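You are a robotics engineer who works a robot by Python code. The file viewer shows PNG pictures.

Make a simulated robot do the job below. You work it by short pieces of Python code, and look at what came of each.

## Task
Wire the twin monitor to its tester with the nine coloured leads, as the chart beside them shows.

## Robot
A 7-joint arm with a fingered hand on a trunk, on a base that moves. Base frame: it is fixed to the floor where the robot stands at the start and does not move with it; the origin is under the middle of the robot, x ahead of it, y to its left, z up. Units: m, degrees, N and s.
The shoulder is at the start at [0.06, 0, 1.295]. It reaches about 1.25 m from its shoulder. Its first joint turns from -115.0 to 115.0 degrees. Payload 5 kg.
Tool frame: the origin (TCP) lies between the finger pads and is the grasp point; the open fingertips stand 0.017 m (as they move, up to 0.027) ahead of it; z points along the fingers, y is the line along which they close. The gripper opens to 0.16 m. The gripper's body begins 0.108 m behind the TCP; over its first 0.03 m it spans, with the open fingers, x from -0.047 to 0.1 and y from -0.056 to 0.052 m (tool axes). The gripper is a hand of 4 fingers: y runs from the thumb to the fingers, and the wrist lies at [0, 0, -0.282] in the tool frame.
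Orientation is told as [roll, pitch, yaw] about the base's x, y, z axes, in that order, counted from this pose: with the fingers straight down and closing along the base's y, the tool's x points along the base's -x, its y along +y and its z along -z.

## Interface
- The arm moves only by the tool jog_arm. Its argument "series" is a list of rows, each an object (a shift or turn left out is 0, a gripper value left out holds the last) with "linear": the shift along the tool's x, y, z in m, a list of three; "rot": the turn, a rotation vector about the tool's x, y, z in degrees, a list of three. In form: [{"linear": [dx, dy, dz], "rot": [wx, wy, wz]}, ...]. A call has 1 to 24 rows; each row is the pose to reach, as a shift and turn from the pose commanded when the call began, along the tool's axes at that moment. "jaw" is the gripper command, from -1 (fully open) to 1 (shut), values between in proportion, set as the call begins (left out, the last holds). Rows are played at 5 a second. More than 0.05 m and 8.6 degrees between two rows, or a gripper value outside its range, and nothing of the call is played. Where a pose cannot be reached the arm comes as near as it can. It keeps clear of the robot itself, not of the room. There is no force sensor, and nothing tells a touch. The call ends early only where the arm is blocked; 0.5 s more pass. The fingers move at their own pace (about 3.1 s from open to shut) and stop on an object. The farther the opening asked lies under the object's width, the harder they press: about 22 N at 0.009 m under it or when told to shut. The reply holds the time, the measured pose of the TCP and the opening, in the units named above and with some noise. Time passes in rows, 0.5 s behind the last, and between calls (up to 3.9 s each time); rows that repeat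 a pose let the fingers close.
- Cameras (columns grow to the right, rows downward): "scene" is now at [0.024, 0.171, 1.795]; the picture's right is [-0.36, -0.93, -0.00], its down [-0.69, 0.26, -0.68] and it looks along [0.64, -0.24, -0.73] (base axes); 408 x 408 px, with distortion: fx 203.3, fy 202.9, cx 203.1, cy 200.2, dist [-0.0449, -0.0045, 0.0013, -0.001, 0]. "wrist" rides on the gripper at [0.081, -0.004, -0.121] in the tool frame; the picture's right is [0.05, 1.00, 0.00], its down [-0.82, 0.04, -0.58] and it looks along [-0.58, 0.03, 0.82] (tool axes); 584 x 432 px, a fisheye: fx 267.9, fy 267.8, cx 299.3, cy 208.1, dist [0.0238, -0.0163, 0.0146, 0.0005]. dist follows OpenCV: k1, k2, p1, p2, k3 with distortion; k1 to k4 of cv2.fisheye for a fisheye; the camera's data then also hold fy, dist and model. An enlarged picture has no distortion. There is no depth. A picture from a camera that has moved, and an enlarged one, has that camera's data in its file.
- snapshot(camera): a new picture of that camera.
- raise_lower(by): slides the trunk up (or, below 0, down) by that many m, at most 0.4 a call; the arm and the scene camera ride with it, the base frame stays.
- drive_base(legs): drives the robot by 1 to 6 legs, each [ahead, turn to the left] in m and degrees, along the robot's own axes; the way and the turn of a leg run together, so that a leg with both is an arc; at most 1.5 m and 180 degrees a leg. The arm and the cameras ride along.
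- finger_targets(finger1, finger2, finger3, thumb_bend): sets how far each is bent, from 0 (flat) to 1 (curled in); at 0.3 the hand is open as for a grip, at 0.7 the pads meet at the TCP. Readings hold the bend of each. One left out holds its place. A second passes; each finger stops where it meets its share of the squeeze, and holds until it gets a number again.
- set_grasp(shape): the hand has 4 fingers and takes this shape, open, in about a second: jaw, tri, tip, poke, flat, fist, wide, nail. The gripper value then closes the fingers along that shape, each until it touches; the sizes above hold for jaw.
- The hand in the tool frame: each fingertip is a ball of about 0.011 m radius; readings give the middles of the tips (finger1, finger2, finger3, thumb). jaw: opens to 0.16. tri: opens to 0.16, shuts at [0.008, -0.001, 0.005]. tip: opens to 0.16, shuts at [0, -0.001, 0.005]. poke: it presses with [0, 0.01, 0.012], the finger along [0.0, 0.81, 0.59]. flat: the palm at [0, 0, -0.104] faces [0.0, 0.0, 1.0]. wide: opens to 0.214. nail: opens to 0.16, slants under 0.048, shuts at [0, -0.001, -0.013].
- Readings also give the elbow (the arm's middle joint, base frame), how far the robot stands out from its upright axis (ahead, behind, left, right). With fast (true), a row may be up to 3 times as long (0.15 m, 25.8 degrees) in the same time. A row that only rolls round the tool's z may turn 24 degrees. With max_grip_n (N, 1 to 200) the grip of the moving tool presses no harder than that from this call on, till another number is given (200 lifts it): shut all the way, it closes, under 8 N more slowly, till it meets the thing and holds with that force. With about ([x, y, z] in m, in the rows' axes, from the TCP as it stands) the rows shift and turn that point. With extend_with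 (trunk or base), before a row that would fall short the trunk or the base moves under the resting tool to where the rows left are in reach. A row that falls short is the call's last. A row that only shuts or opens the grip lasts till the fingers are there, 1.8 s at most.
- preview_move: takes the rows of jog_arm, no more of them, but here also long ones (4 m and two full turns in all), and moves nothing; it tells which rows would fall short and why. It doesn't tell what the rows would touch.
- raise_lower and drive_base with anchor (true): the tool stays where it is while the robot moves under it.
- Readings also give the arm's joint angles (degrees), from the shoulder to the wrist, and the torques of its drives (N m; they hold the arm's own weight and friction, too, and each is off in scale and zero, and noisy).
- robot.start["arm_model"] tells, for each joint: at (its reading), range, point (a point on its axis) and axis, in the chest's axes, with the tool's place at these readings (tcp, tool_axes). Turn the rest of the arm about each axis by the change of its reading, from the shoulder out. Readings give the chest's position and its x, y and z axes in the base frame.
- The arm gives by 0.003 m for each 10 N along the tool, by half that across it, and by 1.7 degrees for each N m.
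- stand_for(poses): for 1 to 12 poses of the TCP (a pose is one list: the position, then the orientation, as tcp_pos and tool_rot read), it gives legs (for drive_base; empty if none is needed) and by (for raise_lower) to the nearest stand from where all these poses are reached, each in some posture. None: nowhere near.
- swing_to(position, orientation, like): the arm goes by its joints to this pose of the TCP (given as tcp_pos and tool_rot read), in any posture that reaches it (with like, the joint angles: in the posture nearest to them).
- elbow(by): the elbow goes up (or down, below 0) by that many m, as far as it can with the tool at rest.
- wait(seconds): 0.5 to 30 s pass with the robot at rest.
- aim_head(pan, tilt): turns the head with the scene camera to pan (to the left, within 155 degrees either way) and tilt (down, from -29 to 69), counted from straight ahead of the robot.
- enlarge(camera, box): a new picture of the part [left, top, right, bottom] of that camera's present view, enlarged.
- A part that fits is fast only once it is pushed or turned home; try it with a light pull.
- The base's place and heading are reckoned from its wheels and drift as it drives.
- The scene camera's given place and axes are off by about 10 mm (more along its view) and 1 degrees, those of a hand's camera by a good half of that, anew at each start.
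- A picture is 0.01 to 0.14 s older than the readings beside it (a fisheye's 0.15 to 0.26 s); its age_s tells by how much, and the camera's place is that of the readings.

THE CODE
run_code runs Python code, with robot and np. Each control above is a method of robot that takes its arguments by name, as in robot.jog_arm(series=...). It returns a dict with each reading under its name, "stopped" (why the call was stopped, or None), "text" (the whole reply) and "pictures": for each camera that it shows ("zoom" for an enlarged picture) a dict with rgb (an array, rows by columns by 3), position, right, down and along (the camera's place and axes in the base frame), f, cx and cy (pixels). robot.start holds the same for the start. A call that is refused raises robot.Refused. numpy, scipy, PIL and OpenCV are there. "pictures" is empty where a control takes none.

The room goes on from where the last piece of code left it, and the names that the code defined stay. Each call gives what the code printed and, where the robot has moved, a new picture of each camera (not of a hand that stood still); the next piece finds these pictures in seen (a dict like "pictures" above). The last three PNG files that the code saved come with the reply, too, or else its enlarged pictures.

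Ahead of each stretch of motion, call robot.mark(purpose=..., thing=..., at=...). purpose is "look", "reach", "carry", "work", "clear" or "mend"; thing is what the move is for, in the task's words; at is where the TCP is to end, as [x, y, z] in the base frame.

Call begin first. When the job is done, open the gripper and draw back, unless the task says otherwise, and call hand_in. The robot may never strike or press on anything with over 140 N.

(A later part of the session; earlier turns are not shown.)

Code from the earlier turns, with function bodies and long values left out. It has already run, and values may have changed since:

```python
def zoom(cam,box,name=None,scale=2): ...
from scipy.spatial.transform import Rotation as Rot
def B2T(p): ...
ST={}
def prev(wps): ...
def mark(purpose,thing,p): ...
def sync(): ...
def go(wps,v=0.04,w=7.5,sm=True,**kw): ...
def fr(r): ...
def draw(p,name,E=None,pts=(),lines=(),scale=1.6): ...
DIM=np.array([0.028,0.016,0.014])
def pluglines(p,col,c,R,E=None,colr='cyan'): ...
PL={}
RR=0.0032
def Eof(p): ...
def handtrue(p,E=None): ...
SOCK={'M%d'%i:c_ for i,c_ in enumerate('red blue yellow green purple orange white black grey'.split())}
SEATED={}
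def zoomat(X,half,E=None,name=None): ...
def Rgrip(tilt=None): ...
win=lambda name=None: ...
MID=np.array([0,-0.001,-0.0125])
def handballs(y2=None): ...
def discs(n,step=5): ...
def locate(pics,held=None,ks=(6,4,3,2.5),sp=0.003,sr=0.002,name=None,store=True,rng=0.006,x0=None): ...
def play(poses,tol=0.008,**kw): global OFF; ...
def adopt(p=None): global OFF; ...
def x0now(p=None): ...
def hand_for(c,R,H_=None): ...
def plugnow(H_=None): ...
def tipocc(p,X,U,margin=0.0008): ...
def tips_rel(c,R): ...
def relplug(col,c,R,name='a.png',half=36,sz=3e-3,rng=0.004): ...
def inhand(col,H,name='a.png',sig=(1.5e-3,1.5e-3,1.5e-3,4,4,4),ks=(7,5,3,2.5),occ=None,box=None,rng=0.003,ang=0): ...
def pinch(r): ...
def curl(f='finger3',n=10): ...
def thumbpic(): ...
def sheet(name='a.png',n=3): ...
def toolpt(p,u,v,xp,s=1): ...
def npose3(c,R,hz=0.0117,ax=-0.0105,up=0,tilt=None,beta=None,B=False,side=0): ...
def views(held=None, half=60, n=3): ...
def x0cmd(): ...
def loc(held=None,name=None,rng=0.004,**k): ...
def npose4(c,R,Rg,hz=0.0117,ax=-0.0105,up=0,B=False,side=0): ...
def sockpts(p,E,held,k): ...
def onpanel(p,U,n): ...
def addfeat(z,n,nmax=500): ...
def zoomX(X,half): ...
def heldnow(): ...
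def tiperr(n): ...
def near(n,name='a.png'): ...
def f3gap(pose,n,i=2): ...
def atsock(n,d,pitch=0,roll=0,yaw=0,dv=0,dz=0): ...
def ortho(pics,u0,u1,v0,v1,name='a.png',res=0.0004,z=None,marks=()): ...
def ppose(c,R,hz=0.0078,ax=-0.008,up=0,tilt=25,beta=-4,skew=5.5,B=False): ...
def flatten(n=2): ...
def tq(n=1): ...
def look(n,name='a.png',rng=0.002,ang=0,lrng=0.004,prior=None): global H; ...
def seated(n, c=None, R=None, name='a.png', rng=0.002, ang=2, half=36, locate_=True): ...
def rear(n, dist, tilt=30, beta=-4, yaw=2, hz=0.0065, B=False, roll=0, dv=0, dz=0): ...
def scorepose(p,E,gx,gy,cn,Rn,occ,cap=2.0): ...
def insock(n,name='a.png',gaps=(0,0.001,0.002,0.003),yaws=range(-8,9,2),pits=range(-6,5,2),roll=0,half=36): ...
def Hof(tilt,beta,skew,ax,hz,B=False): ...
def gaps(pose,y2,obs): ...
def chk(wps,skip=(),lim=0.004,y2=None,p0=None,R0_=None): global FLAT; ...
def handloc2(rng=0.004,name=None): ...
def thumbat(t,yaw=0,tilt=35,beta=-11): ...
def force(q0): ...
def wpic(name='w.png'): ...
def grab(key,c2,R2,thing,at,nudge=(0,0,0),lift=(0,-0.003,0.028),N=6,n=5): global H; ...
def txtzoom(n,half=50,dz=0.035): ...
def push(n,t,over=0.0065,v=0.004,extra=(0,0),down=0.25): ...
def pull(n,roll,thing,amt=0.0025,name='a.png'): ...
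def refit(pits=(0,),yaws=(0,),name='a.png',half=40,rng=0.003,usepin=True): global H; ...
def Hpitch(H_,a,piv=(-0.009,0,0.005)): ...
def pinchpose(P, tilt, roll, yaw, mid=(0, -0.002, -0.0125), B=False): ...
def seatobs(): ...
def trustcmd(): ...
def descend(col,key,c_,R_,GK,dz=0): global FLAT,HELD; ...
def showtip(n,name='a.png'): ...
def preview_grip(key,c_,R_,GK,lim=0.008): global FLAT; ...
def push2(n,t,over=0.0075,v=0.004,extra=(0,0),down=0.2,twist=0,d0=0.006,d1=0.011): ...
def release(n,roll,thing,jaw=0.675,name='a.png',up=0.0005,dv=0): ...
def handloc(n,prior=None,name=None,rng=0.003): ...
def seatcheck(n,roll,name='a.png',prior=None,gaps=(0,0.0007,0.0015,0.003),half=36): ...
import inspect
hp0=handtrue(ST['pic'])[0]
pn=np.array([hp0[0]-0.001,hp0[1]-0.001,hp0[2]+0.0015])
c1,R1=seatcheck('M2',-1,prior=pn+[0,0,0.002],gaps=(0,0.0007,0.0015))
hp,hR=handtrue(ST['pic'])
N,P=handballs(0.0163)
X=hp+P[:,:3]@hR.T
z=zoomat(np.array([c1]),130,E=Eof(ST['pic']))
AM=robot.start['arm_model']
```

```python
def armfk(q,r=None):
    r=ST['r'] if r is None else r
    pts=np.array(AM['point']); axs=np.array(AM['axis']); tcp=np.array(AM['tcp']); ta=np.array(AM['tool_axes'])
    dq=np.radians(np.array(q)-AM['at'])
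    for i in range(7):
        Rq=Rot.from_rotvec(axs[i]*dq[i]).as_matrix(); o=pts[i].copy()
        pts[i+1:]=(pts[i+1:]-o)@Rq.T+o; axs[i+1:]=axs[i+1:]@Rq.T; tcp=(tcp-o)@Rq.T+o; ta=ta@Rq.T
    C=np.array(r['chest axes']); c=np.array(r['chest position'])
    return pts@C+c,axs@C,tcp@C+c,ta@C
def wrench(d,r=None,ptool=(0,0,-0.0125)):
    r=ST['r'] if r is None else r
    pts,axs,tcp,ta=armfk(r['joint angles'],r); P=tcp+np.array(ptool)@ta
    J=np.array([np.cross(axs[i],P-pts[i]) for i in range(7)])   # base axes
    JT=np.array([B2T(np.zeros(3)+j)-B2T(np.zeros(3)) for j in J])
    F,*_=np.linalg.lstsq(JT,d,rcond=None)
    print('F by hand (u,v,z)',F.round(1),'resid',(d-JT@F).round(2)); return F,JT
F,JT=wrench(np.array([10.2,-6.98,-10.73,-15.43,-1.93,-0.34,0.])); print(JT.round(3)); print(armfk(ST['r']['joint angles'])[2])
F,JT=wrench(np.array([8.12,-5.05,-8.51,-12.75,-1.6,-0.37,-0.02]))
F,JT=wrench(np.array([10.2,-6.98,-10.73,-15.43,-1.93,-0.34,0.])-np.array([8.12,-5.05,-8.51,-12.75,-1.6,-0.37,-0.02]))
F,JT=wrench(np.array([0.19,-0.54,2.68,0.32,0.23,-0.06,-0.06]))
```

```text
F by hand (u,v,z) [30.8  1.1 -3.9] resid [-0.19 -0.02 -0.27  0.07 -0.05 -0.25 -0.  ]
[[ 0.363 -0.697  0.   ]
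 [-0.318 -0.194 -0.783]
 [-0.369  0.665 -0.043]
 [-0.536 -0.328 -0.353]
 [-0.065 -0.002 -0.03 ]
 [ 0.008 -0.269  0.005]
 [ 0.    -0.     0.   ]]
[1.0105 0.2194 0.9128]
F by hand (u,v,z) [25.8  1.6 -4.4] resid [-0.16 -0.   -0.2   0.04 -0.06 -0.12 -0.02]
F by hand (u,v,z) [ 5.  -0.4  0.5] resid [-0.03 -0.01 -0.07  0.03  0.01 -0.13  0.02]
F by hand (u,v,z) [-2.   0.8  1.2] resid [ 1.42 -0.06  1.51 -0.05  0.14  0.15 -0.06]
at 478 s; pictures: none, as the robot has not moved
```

```python
hp0,hR0=handtrue(ST['pic']); adopt()
Y2=(c1.copy(),R1.copy())
pn=hp0+[-0.004,0,0.022]
mark('look','yellow lead, depth in the socket',pn)
go([(hp0+[-0.003,0,0.006],ST['cR'],0.008),(pn,ST['cR'],0.012),(pn,ST['cR']),(pn,ST['cR'])],sm=False,jaw=0.9); fr(ST['r'])
sync(); handloc('M2',prior=pn,rng=0.004)
E=Eof(ST['pic'])
z=zoomat(np.array([c1]),130,E=E); draw(z,'b.png',E=Eof(z),lines=sum([pluglines(z,SOCK[k],*SEATED[k],E=Eof(z))[::2] for k in ('M1','M3')],[]))
for n,roll in (('M1',3),('M3',-15.7),('M4',None),('M2',-1.5)):
    if roll is None: roll=Rot.from_matrix(SEATED[n][1]).as_euler('ZYX',degrees=True)[2]
    cc,RR_=insock(n,name='a.png' if n=='M2' else ('c.png' if n=='M1' else None),gaps=(0,0.0007,0.0015,0.002),yaws=range(-2,3,1),pits=range(-2,3,1),roll=roll)
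```

```text
t 478.9 pos [0.9549 0.3783 0.9311] err mm [-1.2  2.  -2.2] deg [-0.11  0.1  -0.05] stopped None
t 478.9 [0.01, 0.73, 0.02, 0.59] [[30.2, 125.1, -15.3], [0.3, 14.1, -11.2], [-30.4, 123.6, -14.8], [-0.2, -17.3, -14.0]] 0.007
locate dpos [-2.2  -1.95  1.17] drot [ 0.11 -0.05  0.09] med 0.25 inl 0.96 n 818 ['M0', 'M1', 'M2', 'M3', 'M4', 'M5', 'M6', 'txt']
true-cmd [ 0.12 -0.62 -1.06]
blue c [0.9759 0.4108 0.9125] ypr [0.57 0.04 4.32] dx [ 1.47 -0.06  0.03  1.33 -1.   -0.54] sd [0.48 0.17 0.36 0.72 0.76 0.35] med 0.37 inl 1.00 n 143
M1 front face gap 0.53 lat -0.15 0.01 ypr [0.4 0.  4.3]
green c [0.9765 0.3385 0.9118] ypr [  1.25  -1.6  -14.82] dx [ 1.32 -0.15 -0.06  0.88 -1.57 -0.34] sd [0.32 0.18 0.39 0.41 0.89 0.33] med 0.39 inl 0.96 n 156
M3 front face gap 0.18 lat -0.29 -0.24 ypr [  1.1  -1.6 -14.8]
purple c [0.9771 0.3024 0.9115] ypr [ 0.79 -1.64  5.39] dx [ 2.37 -0.38 -0.3   5.78 -2.57  1.74] sd [0.28 0.11 0.14 0.66 0.32 0.26] med 0.28 inl 0.90 n 247
M4 front face gap -0.36 lat -0.51 -0.57 ypr [ 0.6 -1.6  5.4]
yellow c [0.9744 0.3747 0.9124] ypr [ 0.36 -0.49 -1.85] dx [-2.18 -0.23  0.25 -0.34  1.51  0.24] sd [0.43 0.07 0.15 0.43 0.45 0.14] med 0.23 inl 1.00 n 212
M2 front face gap 2.18 lat -0.27 0.05 ypr [ 0.2 -0.5 -1.8]
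at 479 s; pictures: scene, wrist, b.png, c.png, a.png
```

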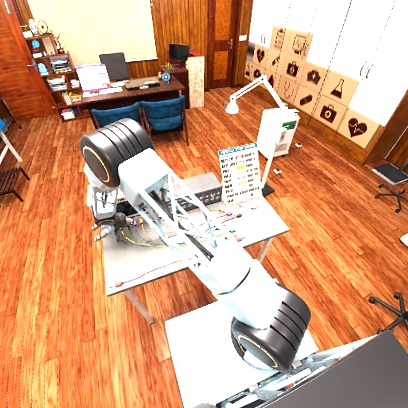

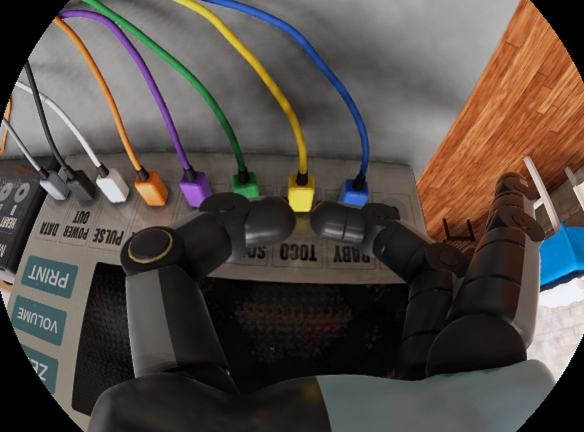

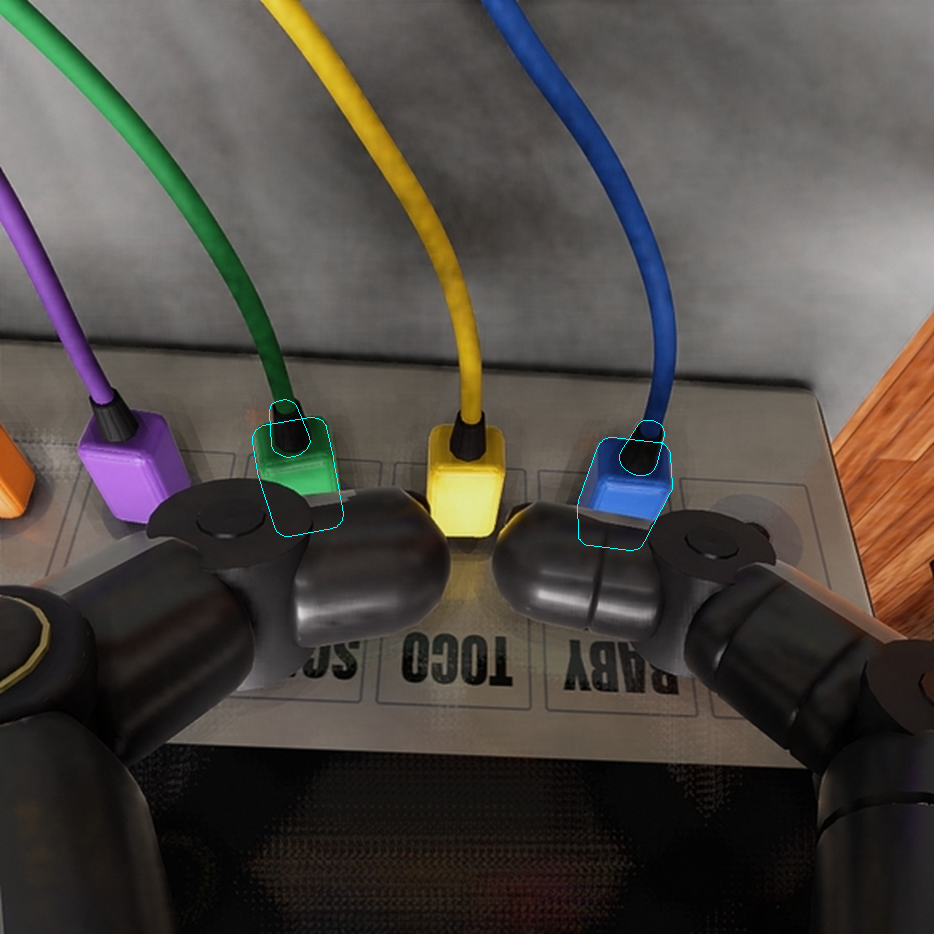

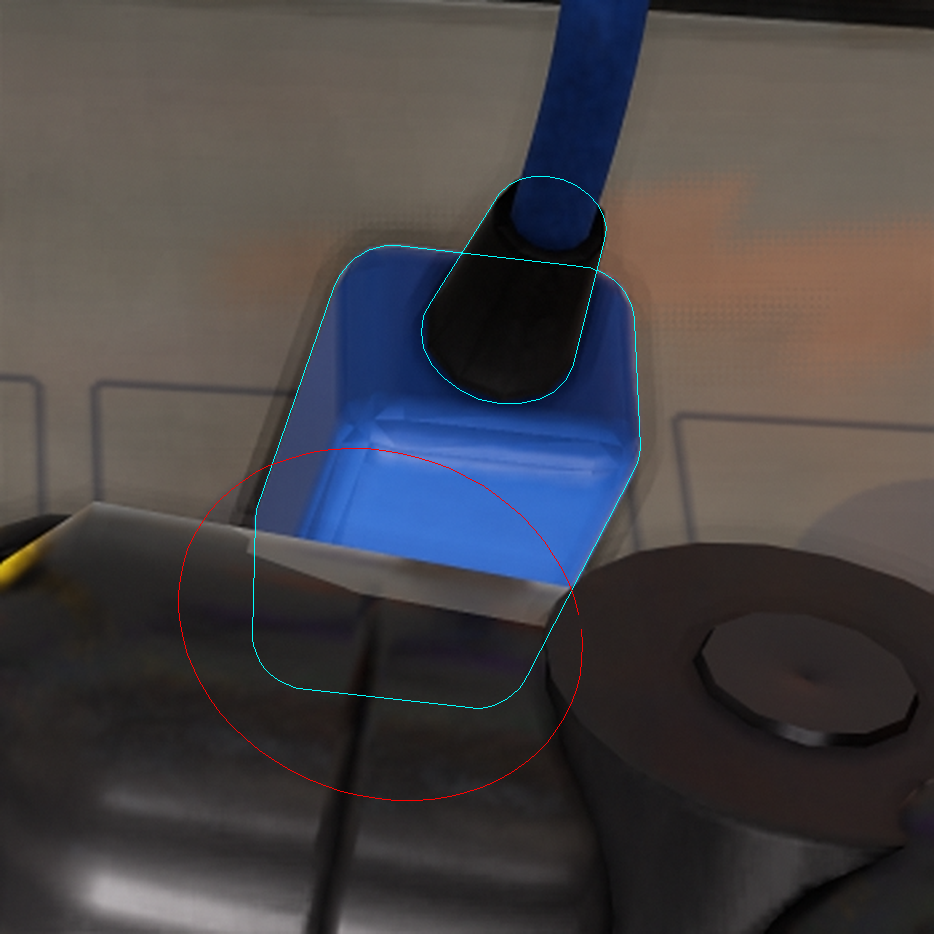

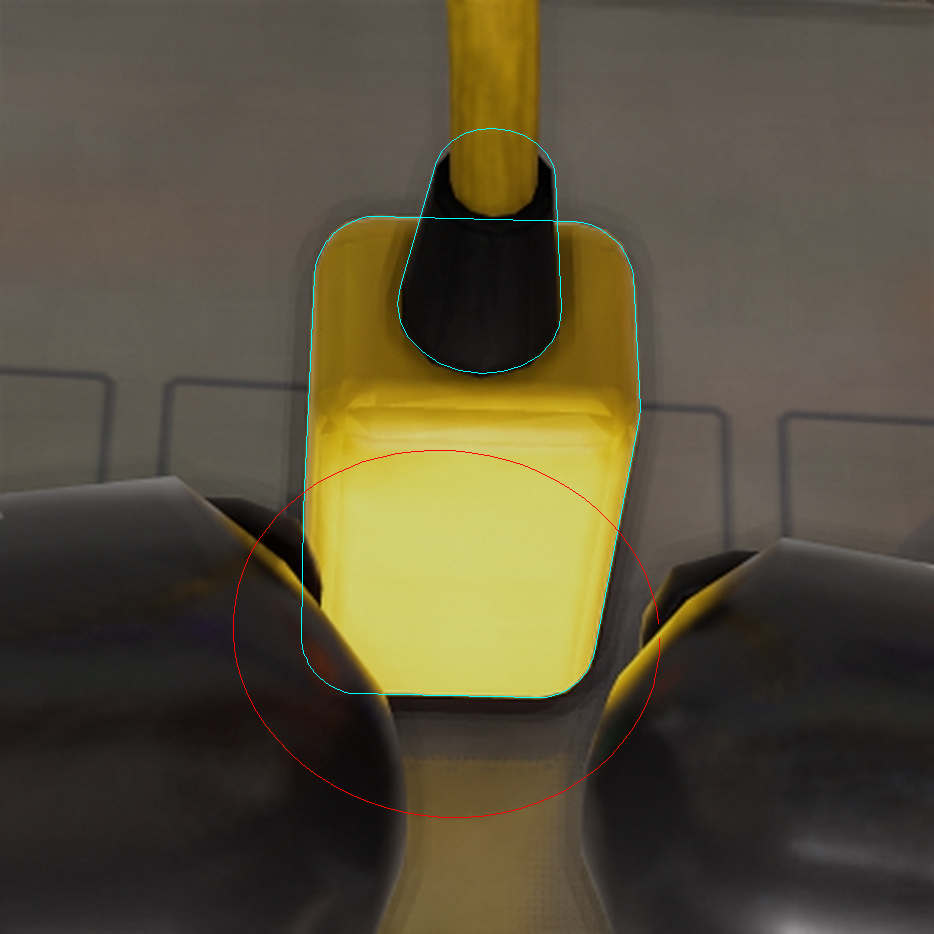

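```python
c1,R1=cc,RR_; Y2=(c1.copy(),R1.copy())
adopt()
P=c1+np.array([-0.0285,0.0,0.0105])
g=pinchpose(P,43,-0.5,0,mid=(0,-0.0015,-0.0125))
W=[(g[0]+[-0.002,0,0.016],g[1],0.01),(g[0]+[0,0,0.004],g[1],0.007),g,g,g]
print(ST['cp'],g[0]); prev(W); chk(W,y2=0.0141,lim=0.008)
```

```text
[0.9562 0.3757 0.9322] [0.9544 0.3761 0.9137]
near: {'M1tail-f2.0': (2.0, 9), 'M3tail-th.0': (3.3, 9)} of 12
at 479 s; pictures: scene, wrist
```

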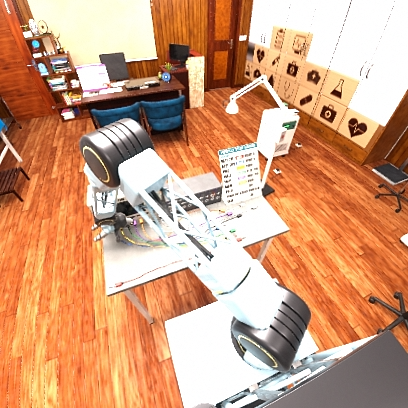

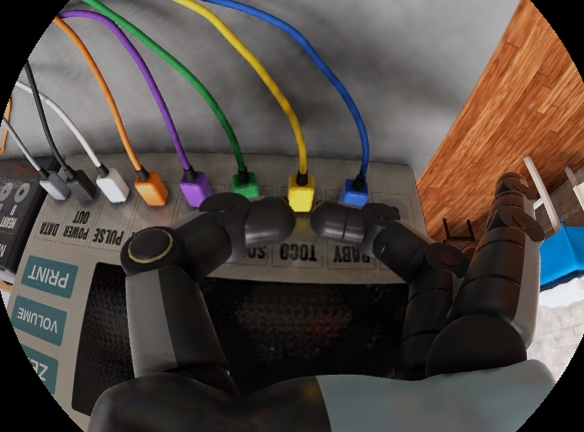

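```python
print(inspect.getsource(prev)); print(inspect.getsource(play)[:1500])
print(prev(W))
```

```text
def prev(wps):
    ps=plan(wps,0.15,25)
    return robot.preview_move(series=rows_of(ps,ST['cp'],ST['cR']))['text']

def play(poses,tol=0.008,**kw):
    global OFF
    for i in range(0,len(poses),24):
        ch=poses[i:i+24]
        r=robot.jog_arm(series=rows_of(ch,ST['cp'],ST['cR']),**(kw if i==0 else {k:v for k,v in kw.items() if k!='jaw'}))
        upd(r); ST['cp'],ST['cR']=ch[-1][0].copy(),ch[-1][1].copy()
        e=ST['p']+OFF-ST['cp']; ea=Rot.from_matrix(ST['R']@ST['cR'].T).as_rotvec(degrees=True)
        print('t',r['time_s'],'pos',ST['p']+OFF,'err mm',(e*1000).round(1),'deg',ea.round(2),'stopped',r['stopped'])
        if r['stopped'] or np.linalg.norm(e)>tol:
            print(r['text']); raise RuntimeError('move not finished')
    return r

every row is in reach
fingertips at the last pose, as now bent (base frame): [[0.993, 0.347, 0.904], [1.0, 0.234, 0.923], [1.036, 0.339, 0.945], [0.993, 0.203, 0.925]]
at 479 s; pictures: scene, wrist
```

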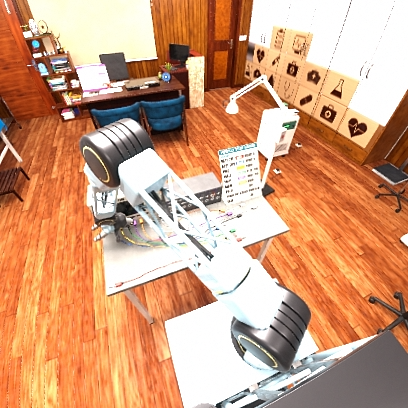

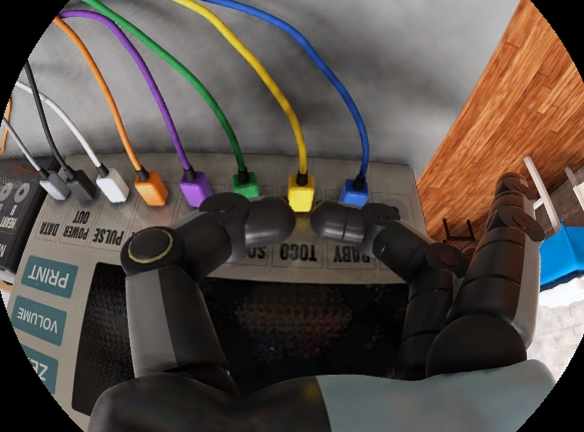

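```python
mark('mend','yellow lead, not yet home in the monitor',g[0])
gg=(g[0]+[0,0,0.002],g[1])
go([(g[0]+[-0.002,0,0.018],g[1],0.01),(g[0]+[0,0,0.007],g[1],0.007),gg,gg,gg],w=4.5,sm=False); fr(ST['r']); print(ST['r']['joint angles'])
sync(); handloc('M2',prior=gg[0],rng=0.004); tips_rel(*Y2)
z=zoomat(np.array([Y2[0]]),60,E=Eof(ST['pic'])); draw(z,'a.png',E=Eof(z),lines=pluglines(z,'yellow',*Y2,E=Eof(z))[::2])
```

```text
t 481.4 pos [0.9544 0.3744 0.9181] err mm [ 0.  -1.7  2.4] deg [-0.16  0.25 -0.27] stopped None
t 481.4 [0.01, 0.73, 0.02, 0.59] [[30.2, 125.1, -15.3], [0.2, 14.7, -10.5], [-29.6, 125.3, -14.8], [-0.2, -17.3, -14.0]] 0.0081
[-38.8, 54.9, -2.4, 106.3, -125.0, 28.1, 68.1]
locate dpos [-1.48  0.73 -0.44] drot [ 0.13 -0.01  0.12] med 0.17 inl 0.98 n 955 ['M0', 'M2', 'M4', 'M5', 'M6', 'txt']
true-cmd [0.67 1.   0.66]
tips in plug: f2 [-26.3  17.   12.2] th [-28.7 -15.   14.3] mid [-27.5   1.   13.3] f1 [-50.8 128.   -1.9]
at 481 s; pictures: scene, wrist, a.png
```

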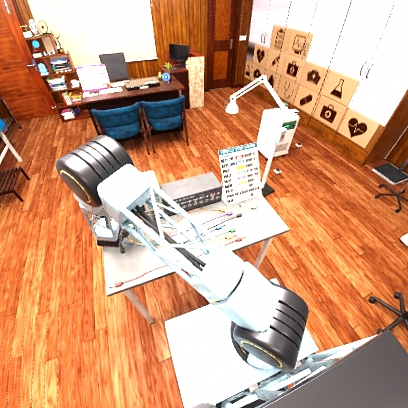

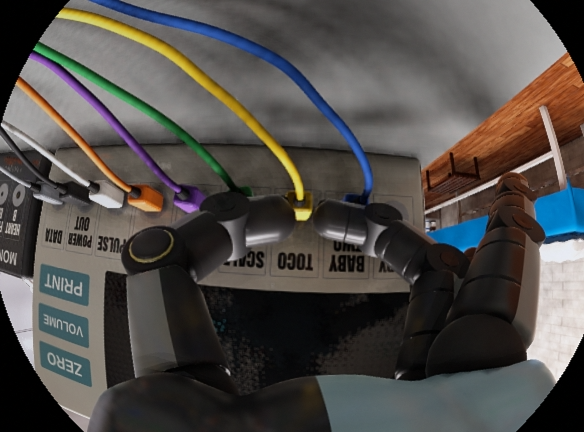

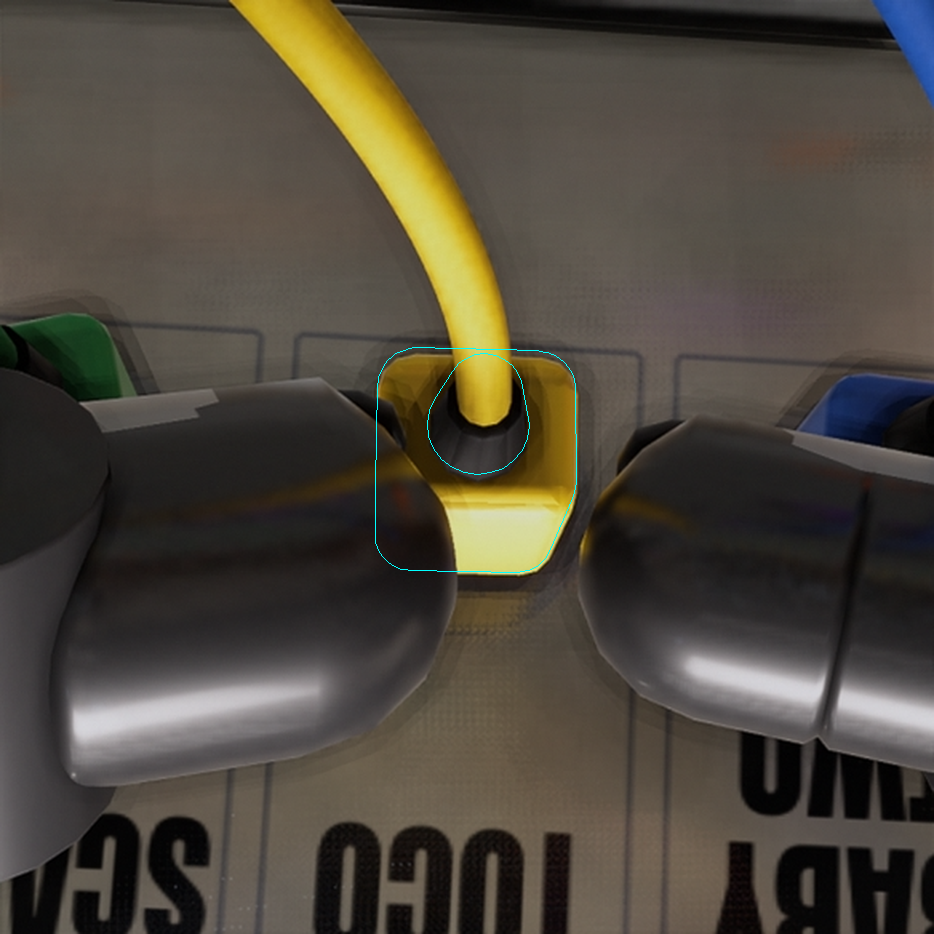

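```python
adopt()
p=ST['cp']+[0.0,-0.0025,-0.003]
go([(p,ST['cR'])]*2,sm=False)
go([(p,ST['cR'])]*3,sm=False,jaw=1,max_grip_n=200); fr(ST['r'])
if ST['r']['bend'][2]>0.04: flatten()
sync(); handloc('M2',prior=p,rng=0.003); tips_rel(*Y2)
z=zoomat(np.array([Y2[0]]),60,E=Eof(ST['pic'])); draw(z,'a.png',E=Eof(z),lines=pluglines(z,'yellow',*Y2,E=Eof(z))[::2])
```

```text
t 482.0 pos [0.9543 0.3754 0.9133] err mm [-0.7  0.8 -0.1] deg [-0.07 -0.01 -0.15] stopped None
t 483.3 pos [0.9544 0.3755 0.9133] err mm [-0.7  0.9 -0.1] deg [-0.09 -0.01 -0.16] stopped None
t 483.3 [0.11, 0.75, 0.1, 0.85] [[29.9, 115.3, -7.2], [-0.7, 9.1, -11.3], [-30.1, 114.8, -7.0], [-0.3, -12.3, -14.4]] 0.0
t 484.3 [0.02, 0.75, 0.01, 0.85] [[29.3, 125.2, -14.7], [-0.7, 9.1, -11.3], [-30.1, 125.2, -16.1], [-0.3, -12.3, -14.4]] 0.1254
locate dpos [-1.33  0.03  0.29] drot [ 0.07 -0.02  0.17] med 0.20 inl 0.99 n 931 ['M0', 'M5', 'M6', 'txt']
true-cmd [-0.69  0.16  0.78]
tips in plug: f2 [-27.    9.1  11. ] th [-29.6 -12.3  12.5] mid [-28.3  -1.6  11.8] f1 [-50.4 125.8  -4.1]
at 484 s; pictures: scene, wrist, a.png
```

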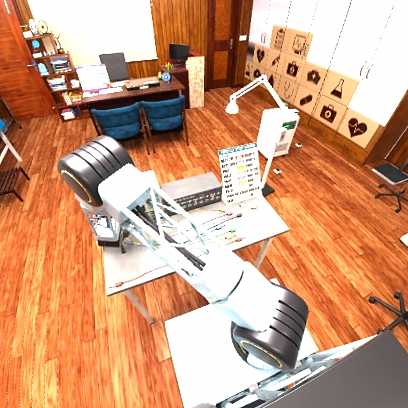

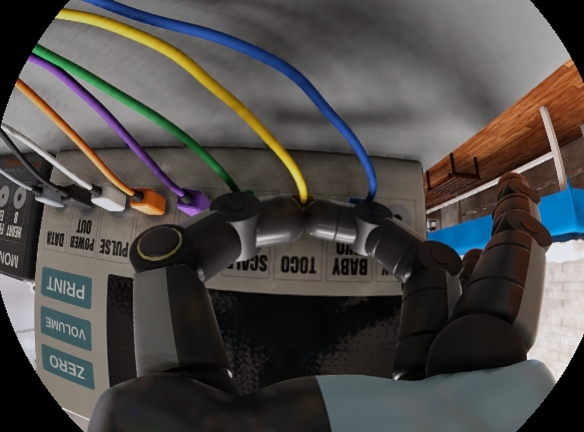

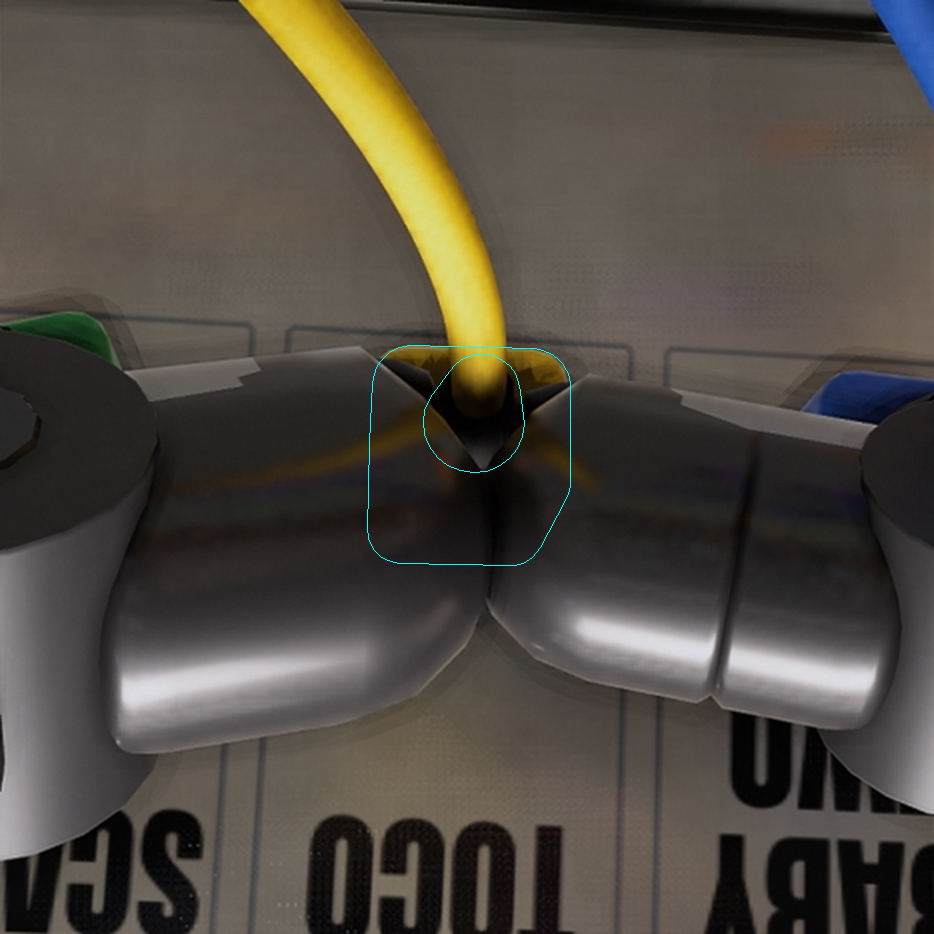

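```python
hp0=handtrue(ST['pic'])[0]; ST['q0']=tq()
mark('work','yellow lead, press home in the monitor',hp0+[0.005,0,0])
p=ST['cp']+[0.0095,0,-0.0017]
go([(p,ST['cR'],0.003),(p,ST['cR']),(p,ST['cR'])],sm=False,tol=0.016); fr(ST['r']); wrench(tq()-ST['q0'])
sync(); handloc('M2',prior=hp0+[0.004,0,0],rng=0.004); tips_rel(*Y2); print((handtrue(ST['pic'])[0]-hp0)*1000)
z=zoomat(np.array([Y2[0]]),60,E=Eof(ST['pic'])); draw(z,'a.png',E=Eof(z),lines=pluglines(z,'yellow',*Y2,E=Eof(z))[::2])
```

```text
t 485.6 pos [0.9588 0.3761 0.913 ] err mm [-5.8  1.5  1.4] deg [ 0.21 -0.17  0.09] stopped None
t 485.6 [0.02, 0.75, 0.01, 0.85] [[29.3, 125.2, -14.7], [-0.7, 9.1, -11.3], [-30.0, 124.8, -14.7], [-0.3, -12.3, -14.4]] 0.1254
F by hand (u,v,z) [14.5 -0.6 -3. ] resid [ 0.23  0.01  0.29  0.05 -0.16  0.28  0.21]
locate dpos [-2.86 -0.18 -0.49] drot [-0.12  0.04  0.12] med 0.18 inl 0.98 n 917 ['M0', 'M4', 'M5', 'M6', 'txt']
true-cmd [-7.19  0.4   1.16]
tips in plug: f2 [-24.    9.3   9.7] th [-26.5 -12.1  11.1] mid [-25.3  -1.4  10.4] f1 [-47.9 126.   -5.2]
[ 2.9988  0.2392 -1.3267]
at 486 s; pictures: scene, wrist, a.png
```

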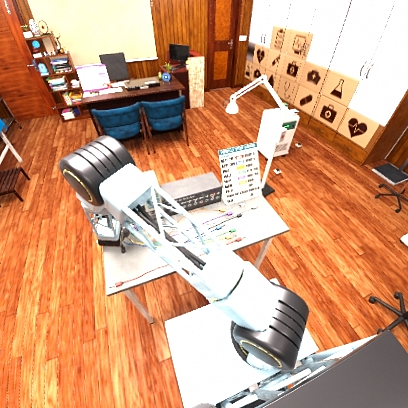

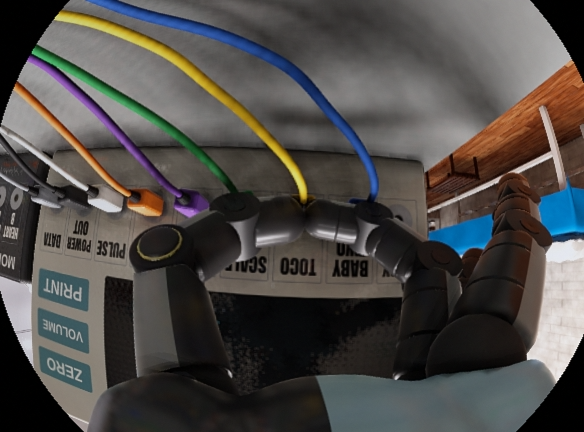

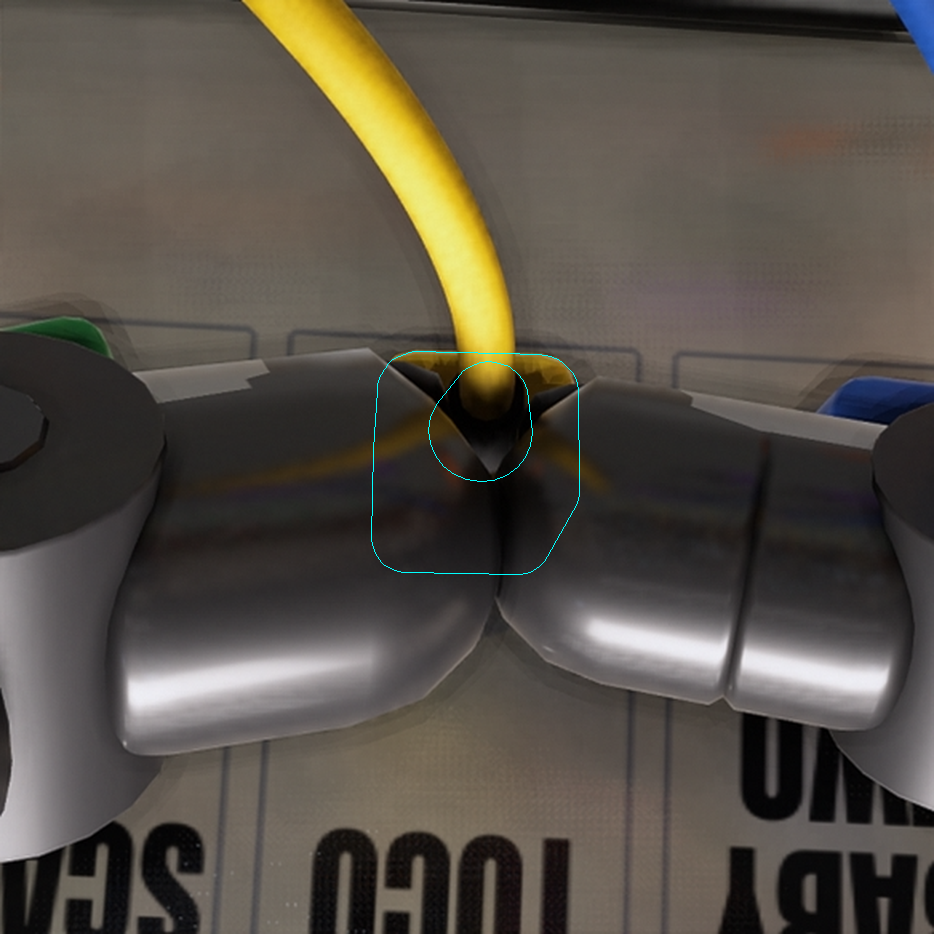

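```python
hp1=handtrue(ST['pic'])[0]
p=ST['cp']+[0.0045,0,-0.0005]
go([(p,ST['cR'],0.0025),(p,ST['cR']),(p,ST['cR'])],sm=False,tol=0.018); fr(ST['r']); wrench(tq()-ST['q0'])
sync(); handloc('M2',prior=hp1+[0.001,0,0],rng=0.003); tips_rel(*Y2); print((handtrue(ST['pic'])[0]-hp1)*1000)
z=zoomat(np.array([Y2[0]]),60,E=Eof(ST['pic'])); draw(z,'a.png',E=Eof(z),lines=pluglines(z,'yellow',*Y2,E=Eof(z))[::2])
```

```text
t 486.5 pos [0.9596 0.3753 0.9113] err mm [-9.5  0.7  0.1] deg [0.09 0.03 0.14] stopped None
t 486.5 [0.0, 0.75, 0.0, 0.86] [[30.5, 127.4, -17.1], [-0.1, 9.6, -12.1], [-30.3, 126.2, -16.4], [-0.3, -12.3, -14.4]] 0.1271
F by hand (u,v,z) [22.6 -0.1 -4. ] resid [-0.79  0.14 -0.8   0.05 -0.25  0.19  0.24]
locate dpos [-2.45  0.53  1.  ] drot [ 0.06 -0.02  0.14] med 0.17 inl 0.99 n 940 ['M0', 'M4', 'M5', 'M6', 'txt']
true-cmd [-10.43   0.46   1.6 ]
tips in plug: f2 [-23.7   9.9   9.8] th [-25.2 -12.1  11.1] mid [-24.5  -1.1  10.5] f1 [-49.3 128.2  -4. ]
[ 1.2615  0.0623 -0.0534]
at 487 s; pictures: scene, wrist, a.png
```

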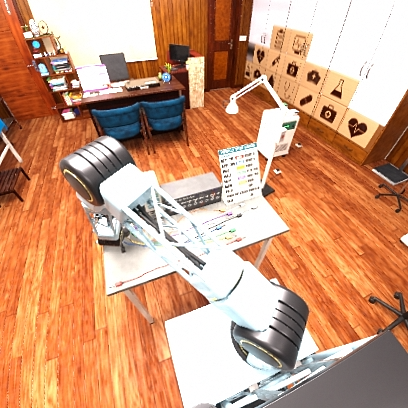

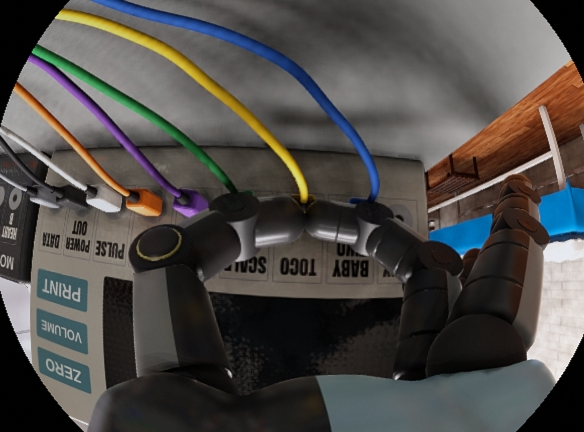

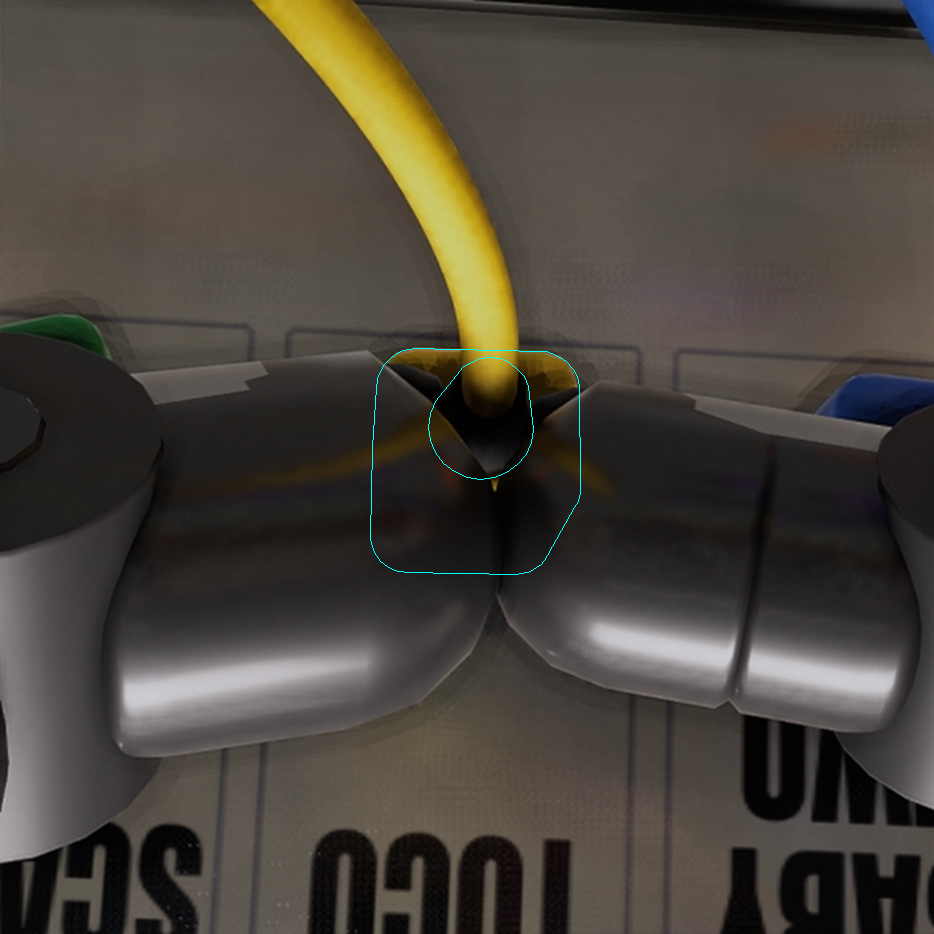

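```python
hp1=handtrue(ST['pic'])[0]
p=ST['cp']+[0.003,0,-0.0003]
go([(p,ST['cR'],0.002),(p,ST['cR']),(p,ST['cR'])],sm=False,tol=0.02); fr(ST['r']); wrench(tq()-ST['q0'])
sync(); handloc('M2',prior=hp1+[0.0005,0,0],rng=0.003); tips_rel(*Y2); print((handtrue(ST['pic'])[0]-hp1)*1000)
z=zoomat(np.array([Y2[0]]),30,E=Eof(ST['pic'])); z['rgb']=np.clip(255*(z['rgb']/255.)**0.6,0,255).astype(np.uint8); draw(z,'a.png',E=Eof(z),lines=pluglines(z,'yellow',*Y2,E=Eof(z))[::2])
```

```text
t 487.4 pos [0.9597 0.3763 0.9125] err mm [-12.4   1.7   1.7] deg [0.01 0.1  0.15] stopped None
t 487.4 [0.0, 0.75, 0.0, 0.86] [[30.5, 127.4, -17.1], [-0.1, 9.6, -12.1], [-30.3, 126.2, -16.4], [-0.3, -12.3, -14.4]] 0.1272
F by hand (u,v,z) [24.8  0.3 -1.9] resid [-0.66  0.14 -0.64  0.09 -0.43  0.32  0.23]
locate dpos [-1.93 -0.53 -0.29] drot [ 0.15 -0.    0.14] med 0.18 inl 0.99 n 937 ['M0', 'M4', 'M5', 'M6', 'txt']
true-cmd [-12.82   0.47   1.81]
tips in plug: f2 [-23.1   9.9   9.7] th [-24.6 -12.1  11. ] mid [-23.9  -1.1  10.4] f1 [-48.7 128.2  -4.1]
[ 0.6024  0.0108 -0.0954]
at 487 s; pictures: scene, wrist, a.png
```

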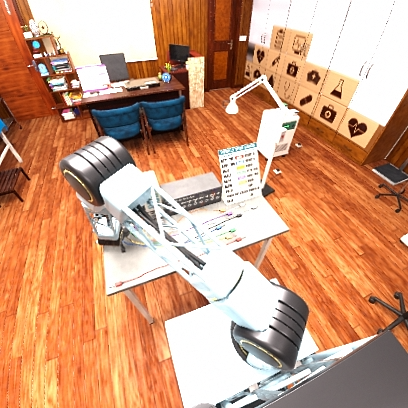

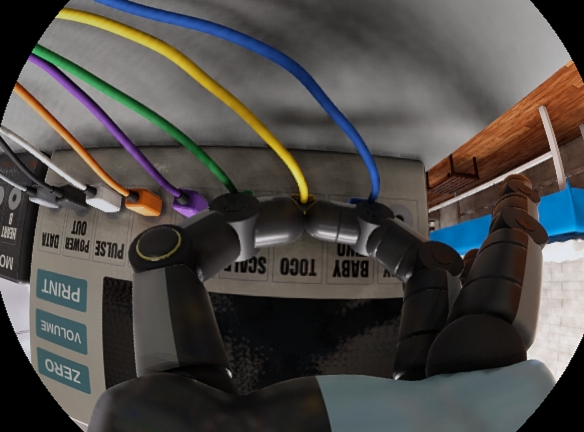

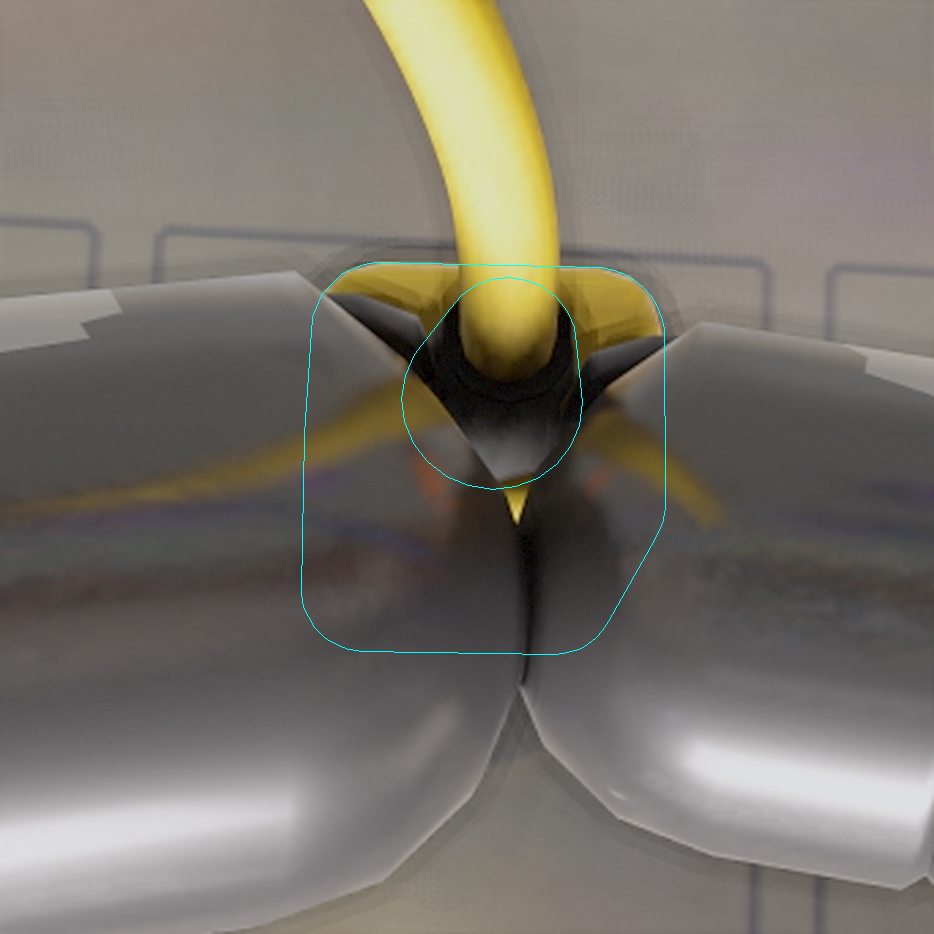

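```python
hp1=handtrue(ST['pic'])[0]
mark('work','yellow lead, light pull',hp1-[0.002,0,0])
p=np.array([hp1[0]-0.003,hp1[1]-0.0002,hp1[2]-0.0005])
go([(p,ST['cR'],0.005),(p,ST['cR'])],sm=False,tol=0.02); fr(ST['r']); wrench(tq()-ST['q0'])
sync(); handloc('M2',prior=hp1-[0.001,0,0],rng=0.003); print((handtrue(ST['pic'])[0]-hp1)*1000)
hp2=handtrue(ST['pic'])[0]; pn=hp2+[-0.006,0,0.016]
mark('clear','yellow lead',pn)
go([(hp2+[-0.001,0,0],ST['cR'])]*3+[(hp2+[-0.003,0,0.005],ST['cR']),(pn,ST['cR'],0.008),(pn,ST['cR']),(pn,ST['cR'])],sm=False,jaw=0.82); fr(ST['r'])
sync(); handloc('M2',prior=pn,rng=0.004)
for n,roll in (('M1',3),('M3',-15.7),('M2',-1.5)):
    cc,RR_=insock(n,name='a.png' if n=='M2' else None,gaps=(0,0.0007,0.0015,0.002),yaws=range(-2,3,1),pits=range(-2,3,1),roll=roll)
```

```text
t 488.5 pos [0.9591 0.3748 0.9124] err mm [ 2.8 -0.1  0.2] deg [ 0.21 -0.47 -0.11] stopped None
t 488.5 [0.0, 0.74, 0.0, 0.85] [[30.5, 127.4, -17.1], [0.1, 9.8, -10.7], [-30.3, 126.2, -16.4], [-0.3, -12.3, -14.4]] 0.1267
F by hand (u,v,z) [-0.5 -2.5 -4. ] resid [ 0.49 -0.07  0.48  0.04 -0.23 -0.01  0.23]
locate dpos [-1.88  0.54  0.53] drot [0.02 0.03 0.17] med 0.18 inl 0.99 n 903 ['M0', 'M4', 'M5', 'M6', 'txt']
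true-cmd [ 2.42 -0.21  1.05]
[-0.5754 -0.4058  0.5521]
t 490.3 pos [0.9532 0.3756 0.9297] err mm [0.5 0.9 0.4] deg [ 0.13 -0.4   0.03] stopped None
t 490.3 [0.01, 0.71, 0.01, 0.57] [[29.9, 125.6, -14.8], [0.4, 18.3, -12.5], [-30.0, 124.7, -14.7], [-0.2, -19.4, -14.0]] 0.0142
locate dpos [-2.22  0.52 -0.42] drot [0.12 0.01 0.02] med 0.21 inl 0.91 n 700 ['M0', 'M1', 'M2', 'M3', 'txt']
true-cmd [-0.22  0.41  0.4 ]
blue c [0.9756 0.4107 0.9124] ypr [ 0.49 -0.08  3.81] dx [-0.11 -0.18  0.04  0.81 -0.06  0.33] sd [0.38 0.08 0.17 0.49 0.33 0.2 ] med 0.18 inl 0.99 n 179
M1 front face gap 0.81 lat -0.27 0.01 ypr [ 0.3 -0.1  3.8]
green c [0.976  0.3386 0.9121] ypr [  0.95  -1.26 -14.86] dx [ 0.78 -0.15  0.05  0.83 -0.2  -0.28] sd [0.5  0.05 0.28 0.38 0.65 0.16] med 0.24 inl 0.95 n 181
M3 front face gap 0.72 lat -0.23 -0.07 ypr [  0.8  -1.3 -14.9]
yellow c [0.9758 0.3746 0.9123] ypr [ 0.72 -0.5  -0.27] dx [-0.77 -0.12  0.17  1.23  0.51 -0.43] sd [0.29 0.08 0.07 0.26 0.16 0.12] med 0.16 inl 1.00 n 249
M2 front face gap 0.77 lat -0.28 0.02 ypr [ 0.6 -0.5 -0.3]
at 490 s; pictures: scene, wrist, a.png
```

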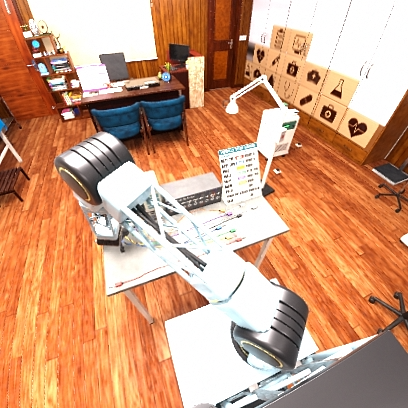

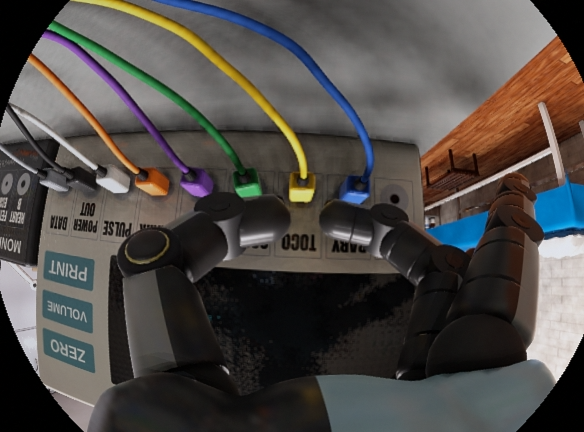

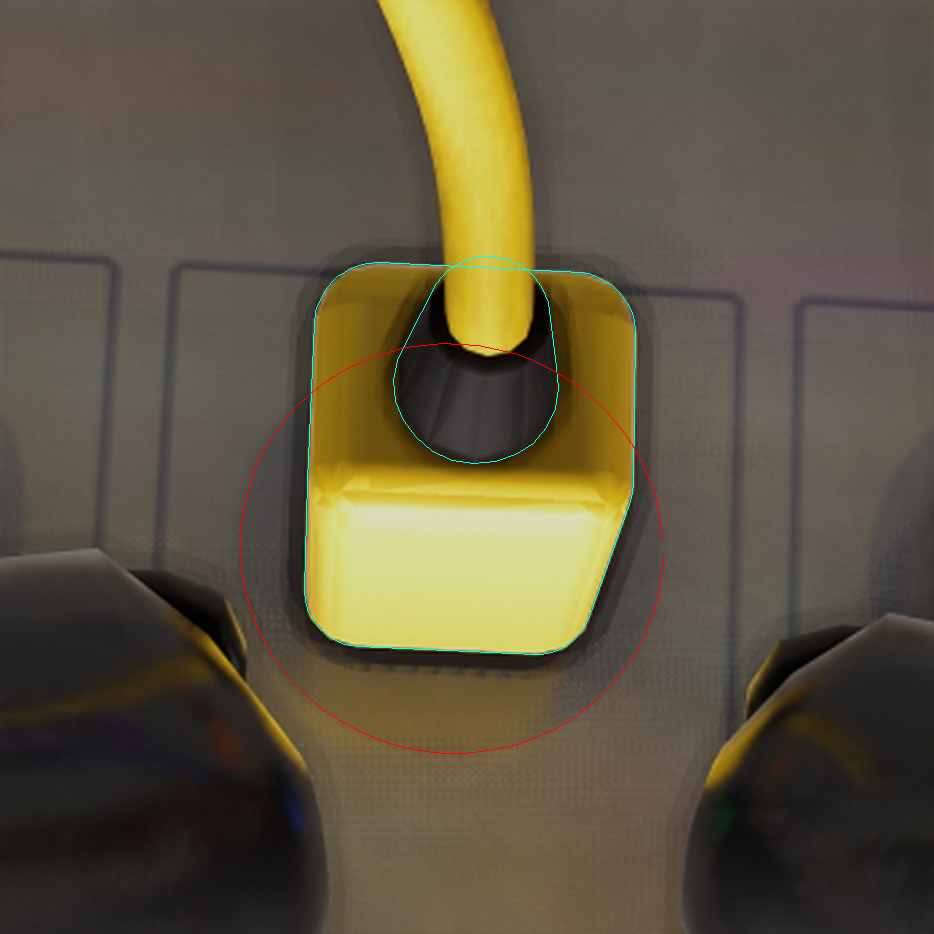

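```python
SEATED['M2']=(cc.copy(),RR_.copy()); HELD=None
print({k:(v[0].round(4),Rot.from_matrix(v[1]).as_euler('ZYX',degrees=True).round(1)) for k,v in PL.items()})
z1=zoom('scene',[100,235,170,305],'a.png',1.6)
z2=zoom('scene',[175,185,255,265],'b.png',1.6)
```

```text
{'blackR': (array([ 0.8438, -0.2435,  0.8678]), array([-89.3,   0. ,   0. ])), 'purpleR': (array([ 0.887, -0.229,  0.868]), array([-89.6,   0.1,   0. ])), 'redR': (array([ 0.702 , -0.2022,  0.8675]), array([-88.3,   0. ,   0. ])), 'greenR': (array([ 0.7681, -0.2107,  0.8677]), array([-90.,   0.,   0.])), 'yellowR': (array([ 0.7336, -0.2855,  0.8677]), array([-89.8,   0. ,   0. ])), 'orangeR': (array([ 0.917 , -0.1951,  0.8675]), array([-90.7,   0.1,   0. ])), 'greyR': (array([ 0.8654, -0.4464,  0.8669]), array([-91.9,   0.2,  -0. ])), 'blueR': (array([ 0.8325, -0.3665,  0.8676]), array([-87.5,  -0. ,  -0.1])), 'whiteR': (array([ 0.9193, -0.401 ,  0.8679]), array([-88.7,   0. ,  -0. ])), 'redL': (array([0.6848, 0.4281, 0.8678]), array([92.3,  0.1, -0. ]))}
at 490 s; pictures: a.png, b.png
```

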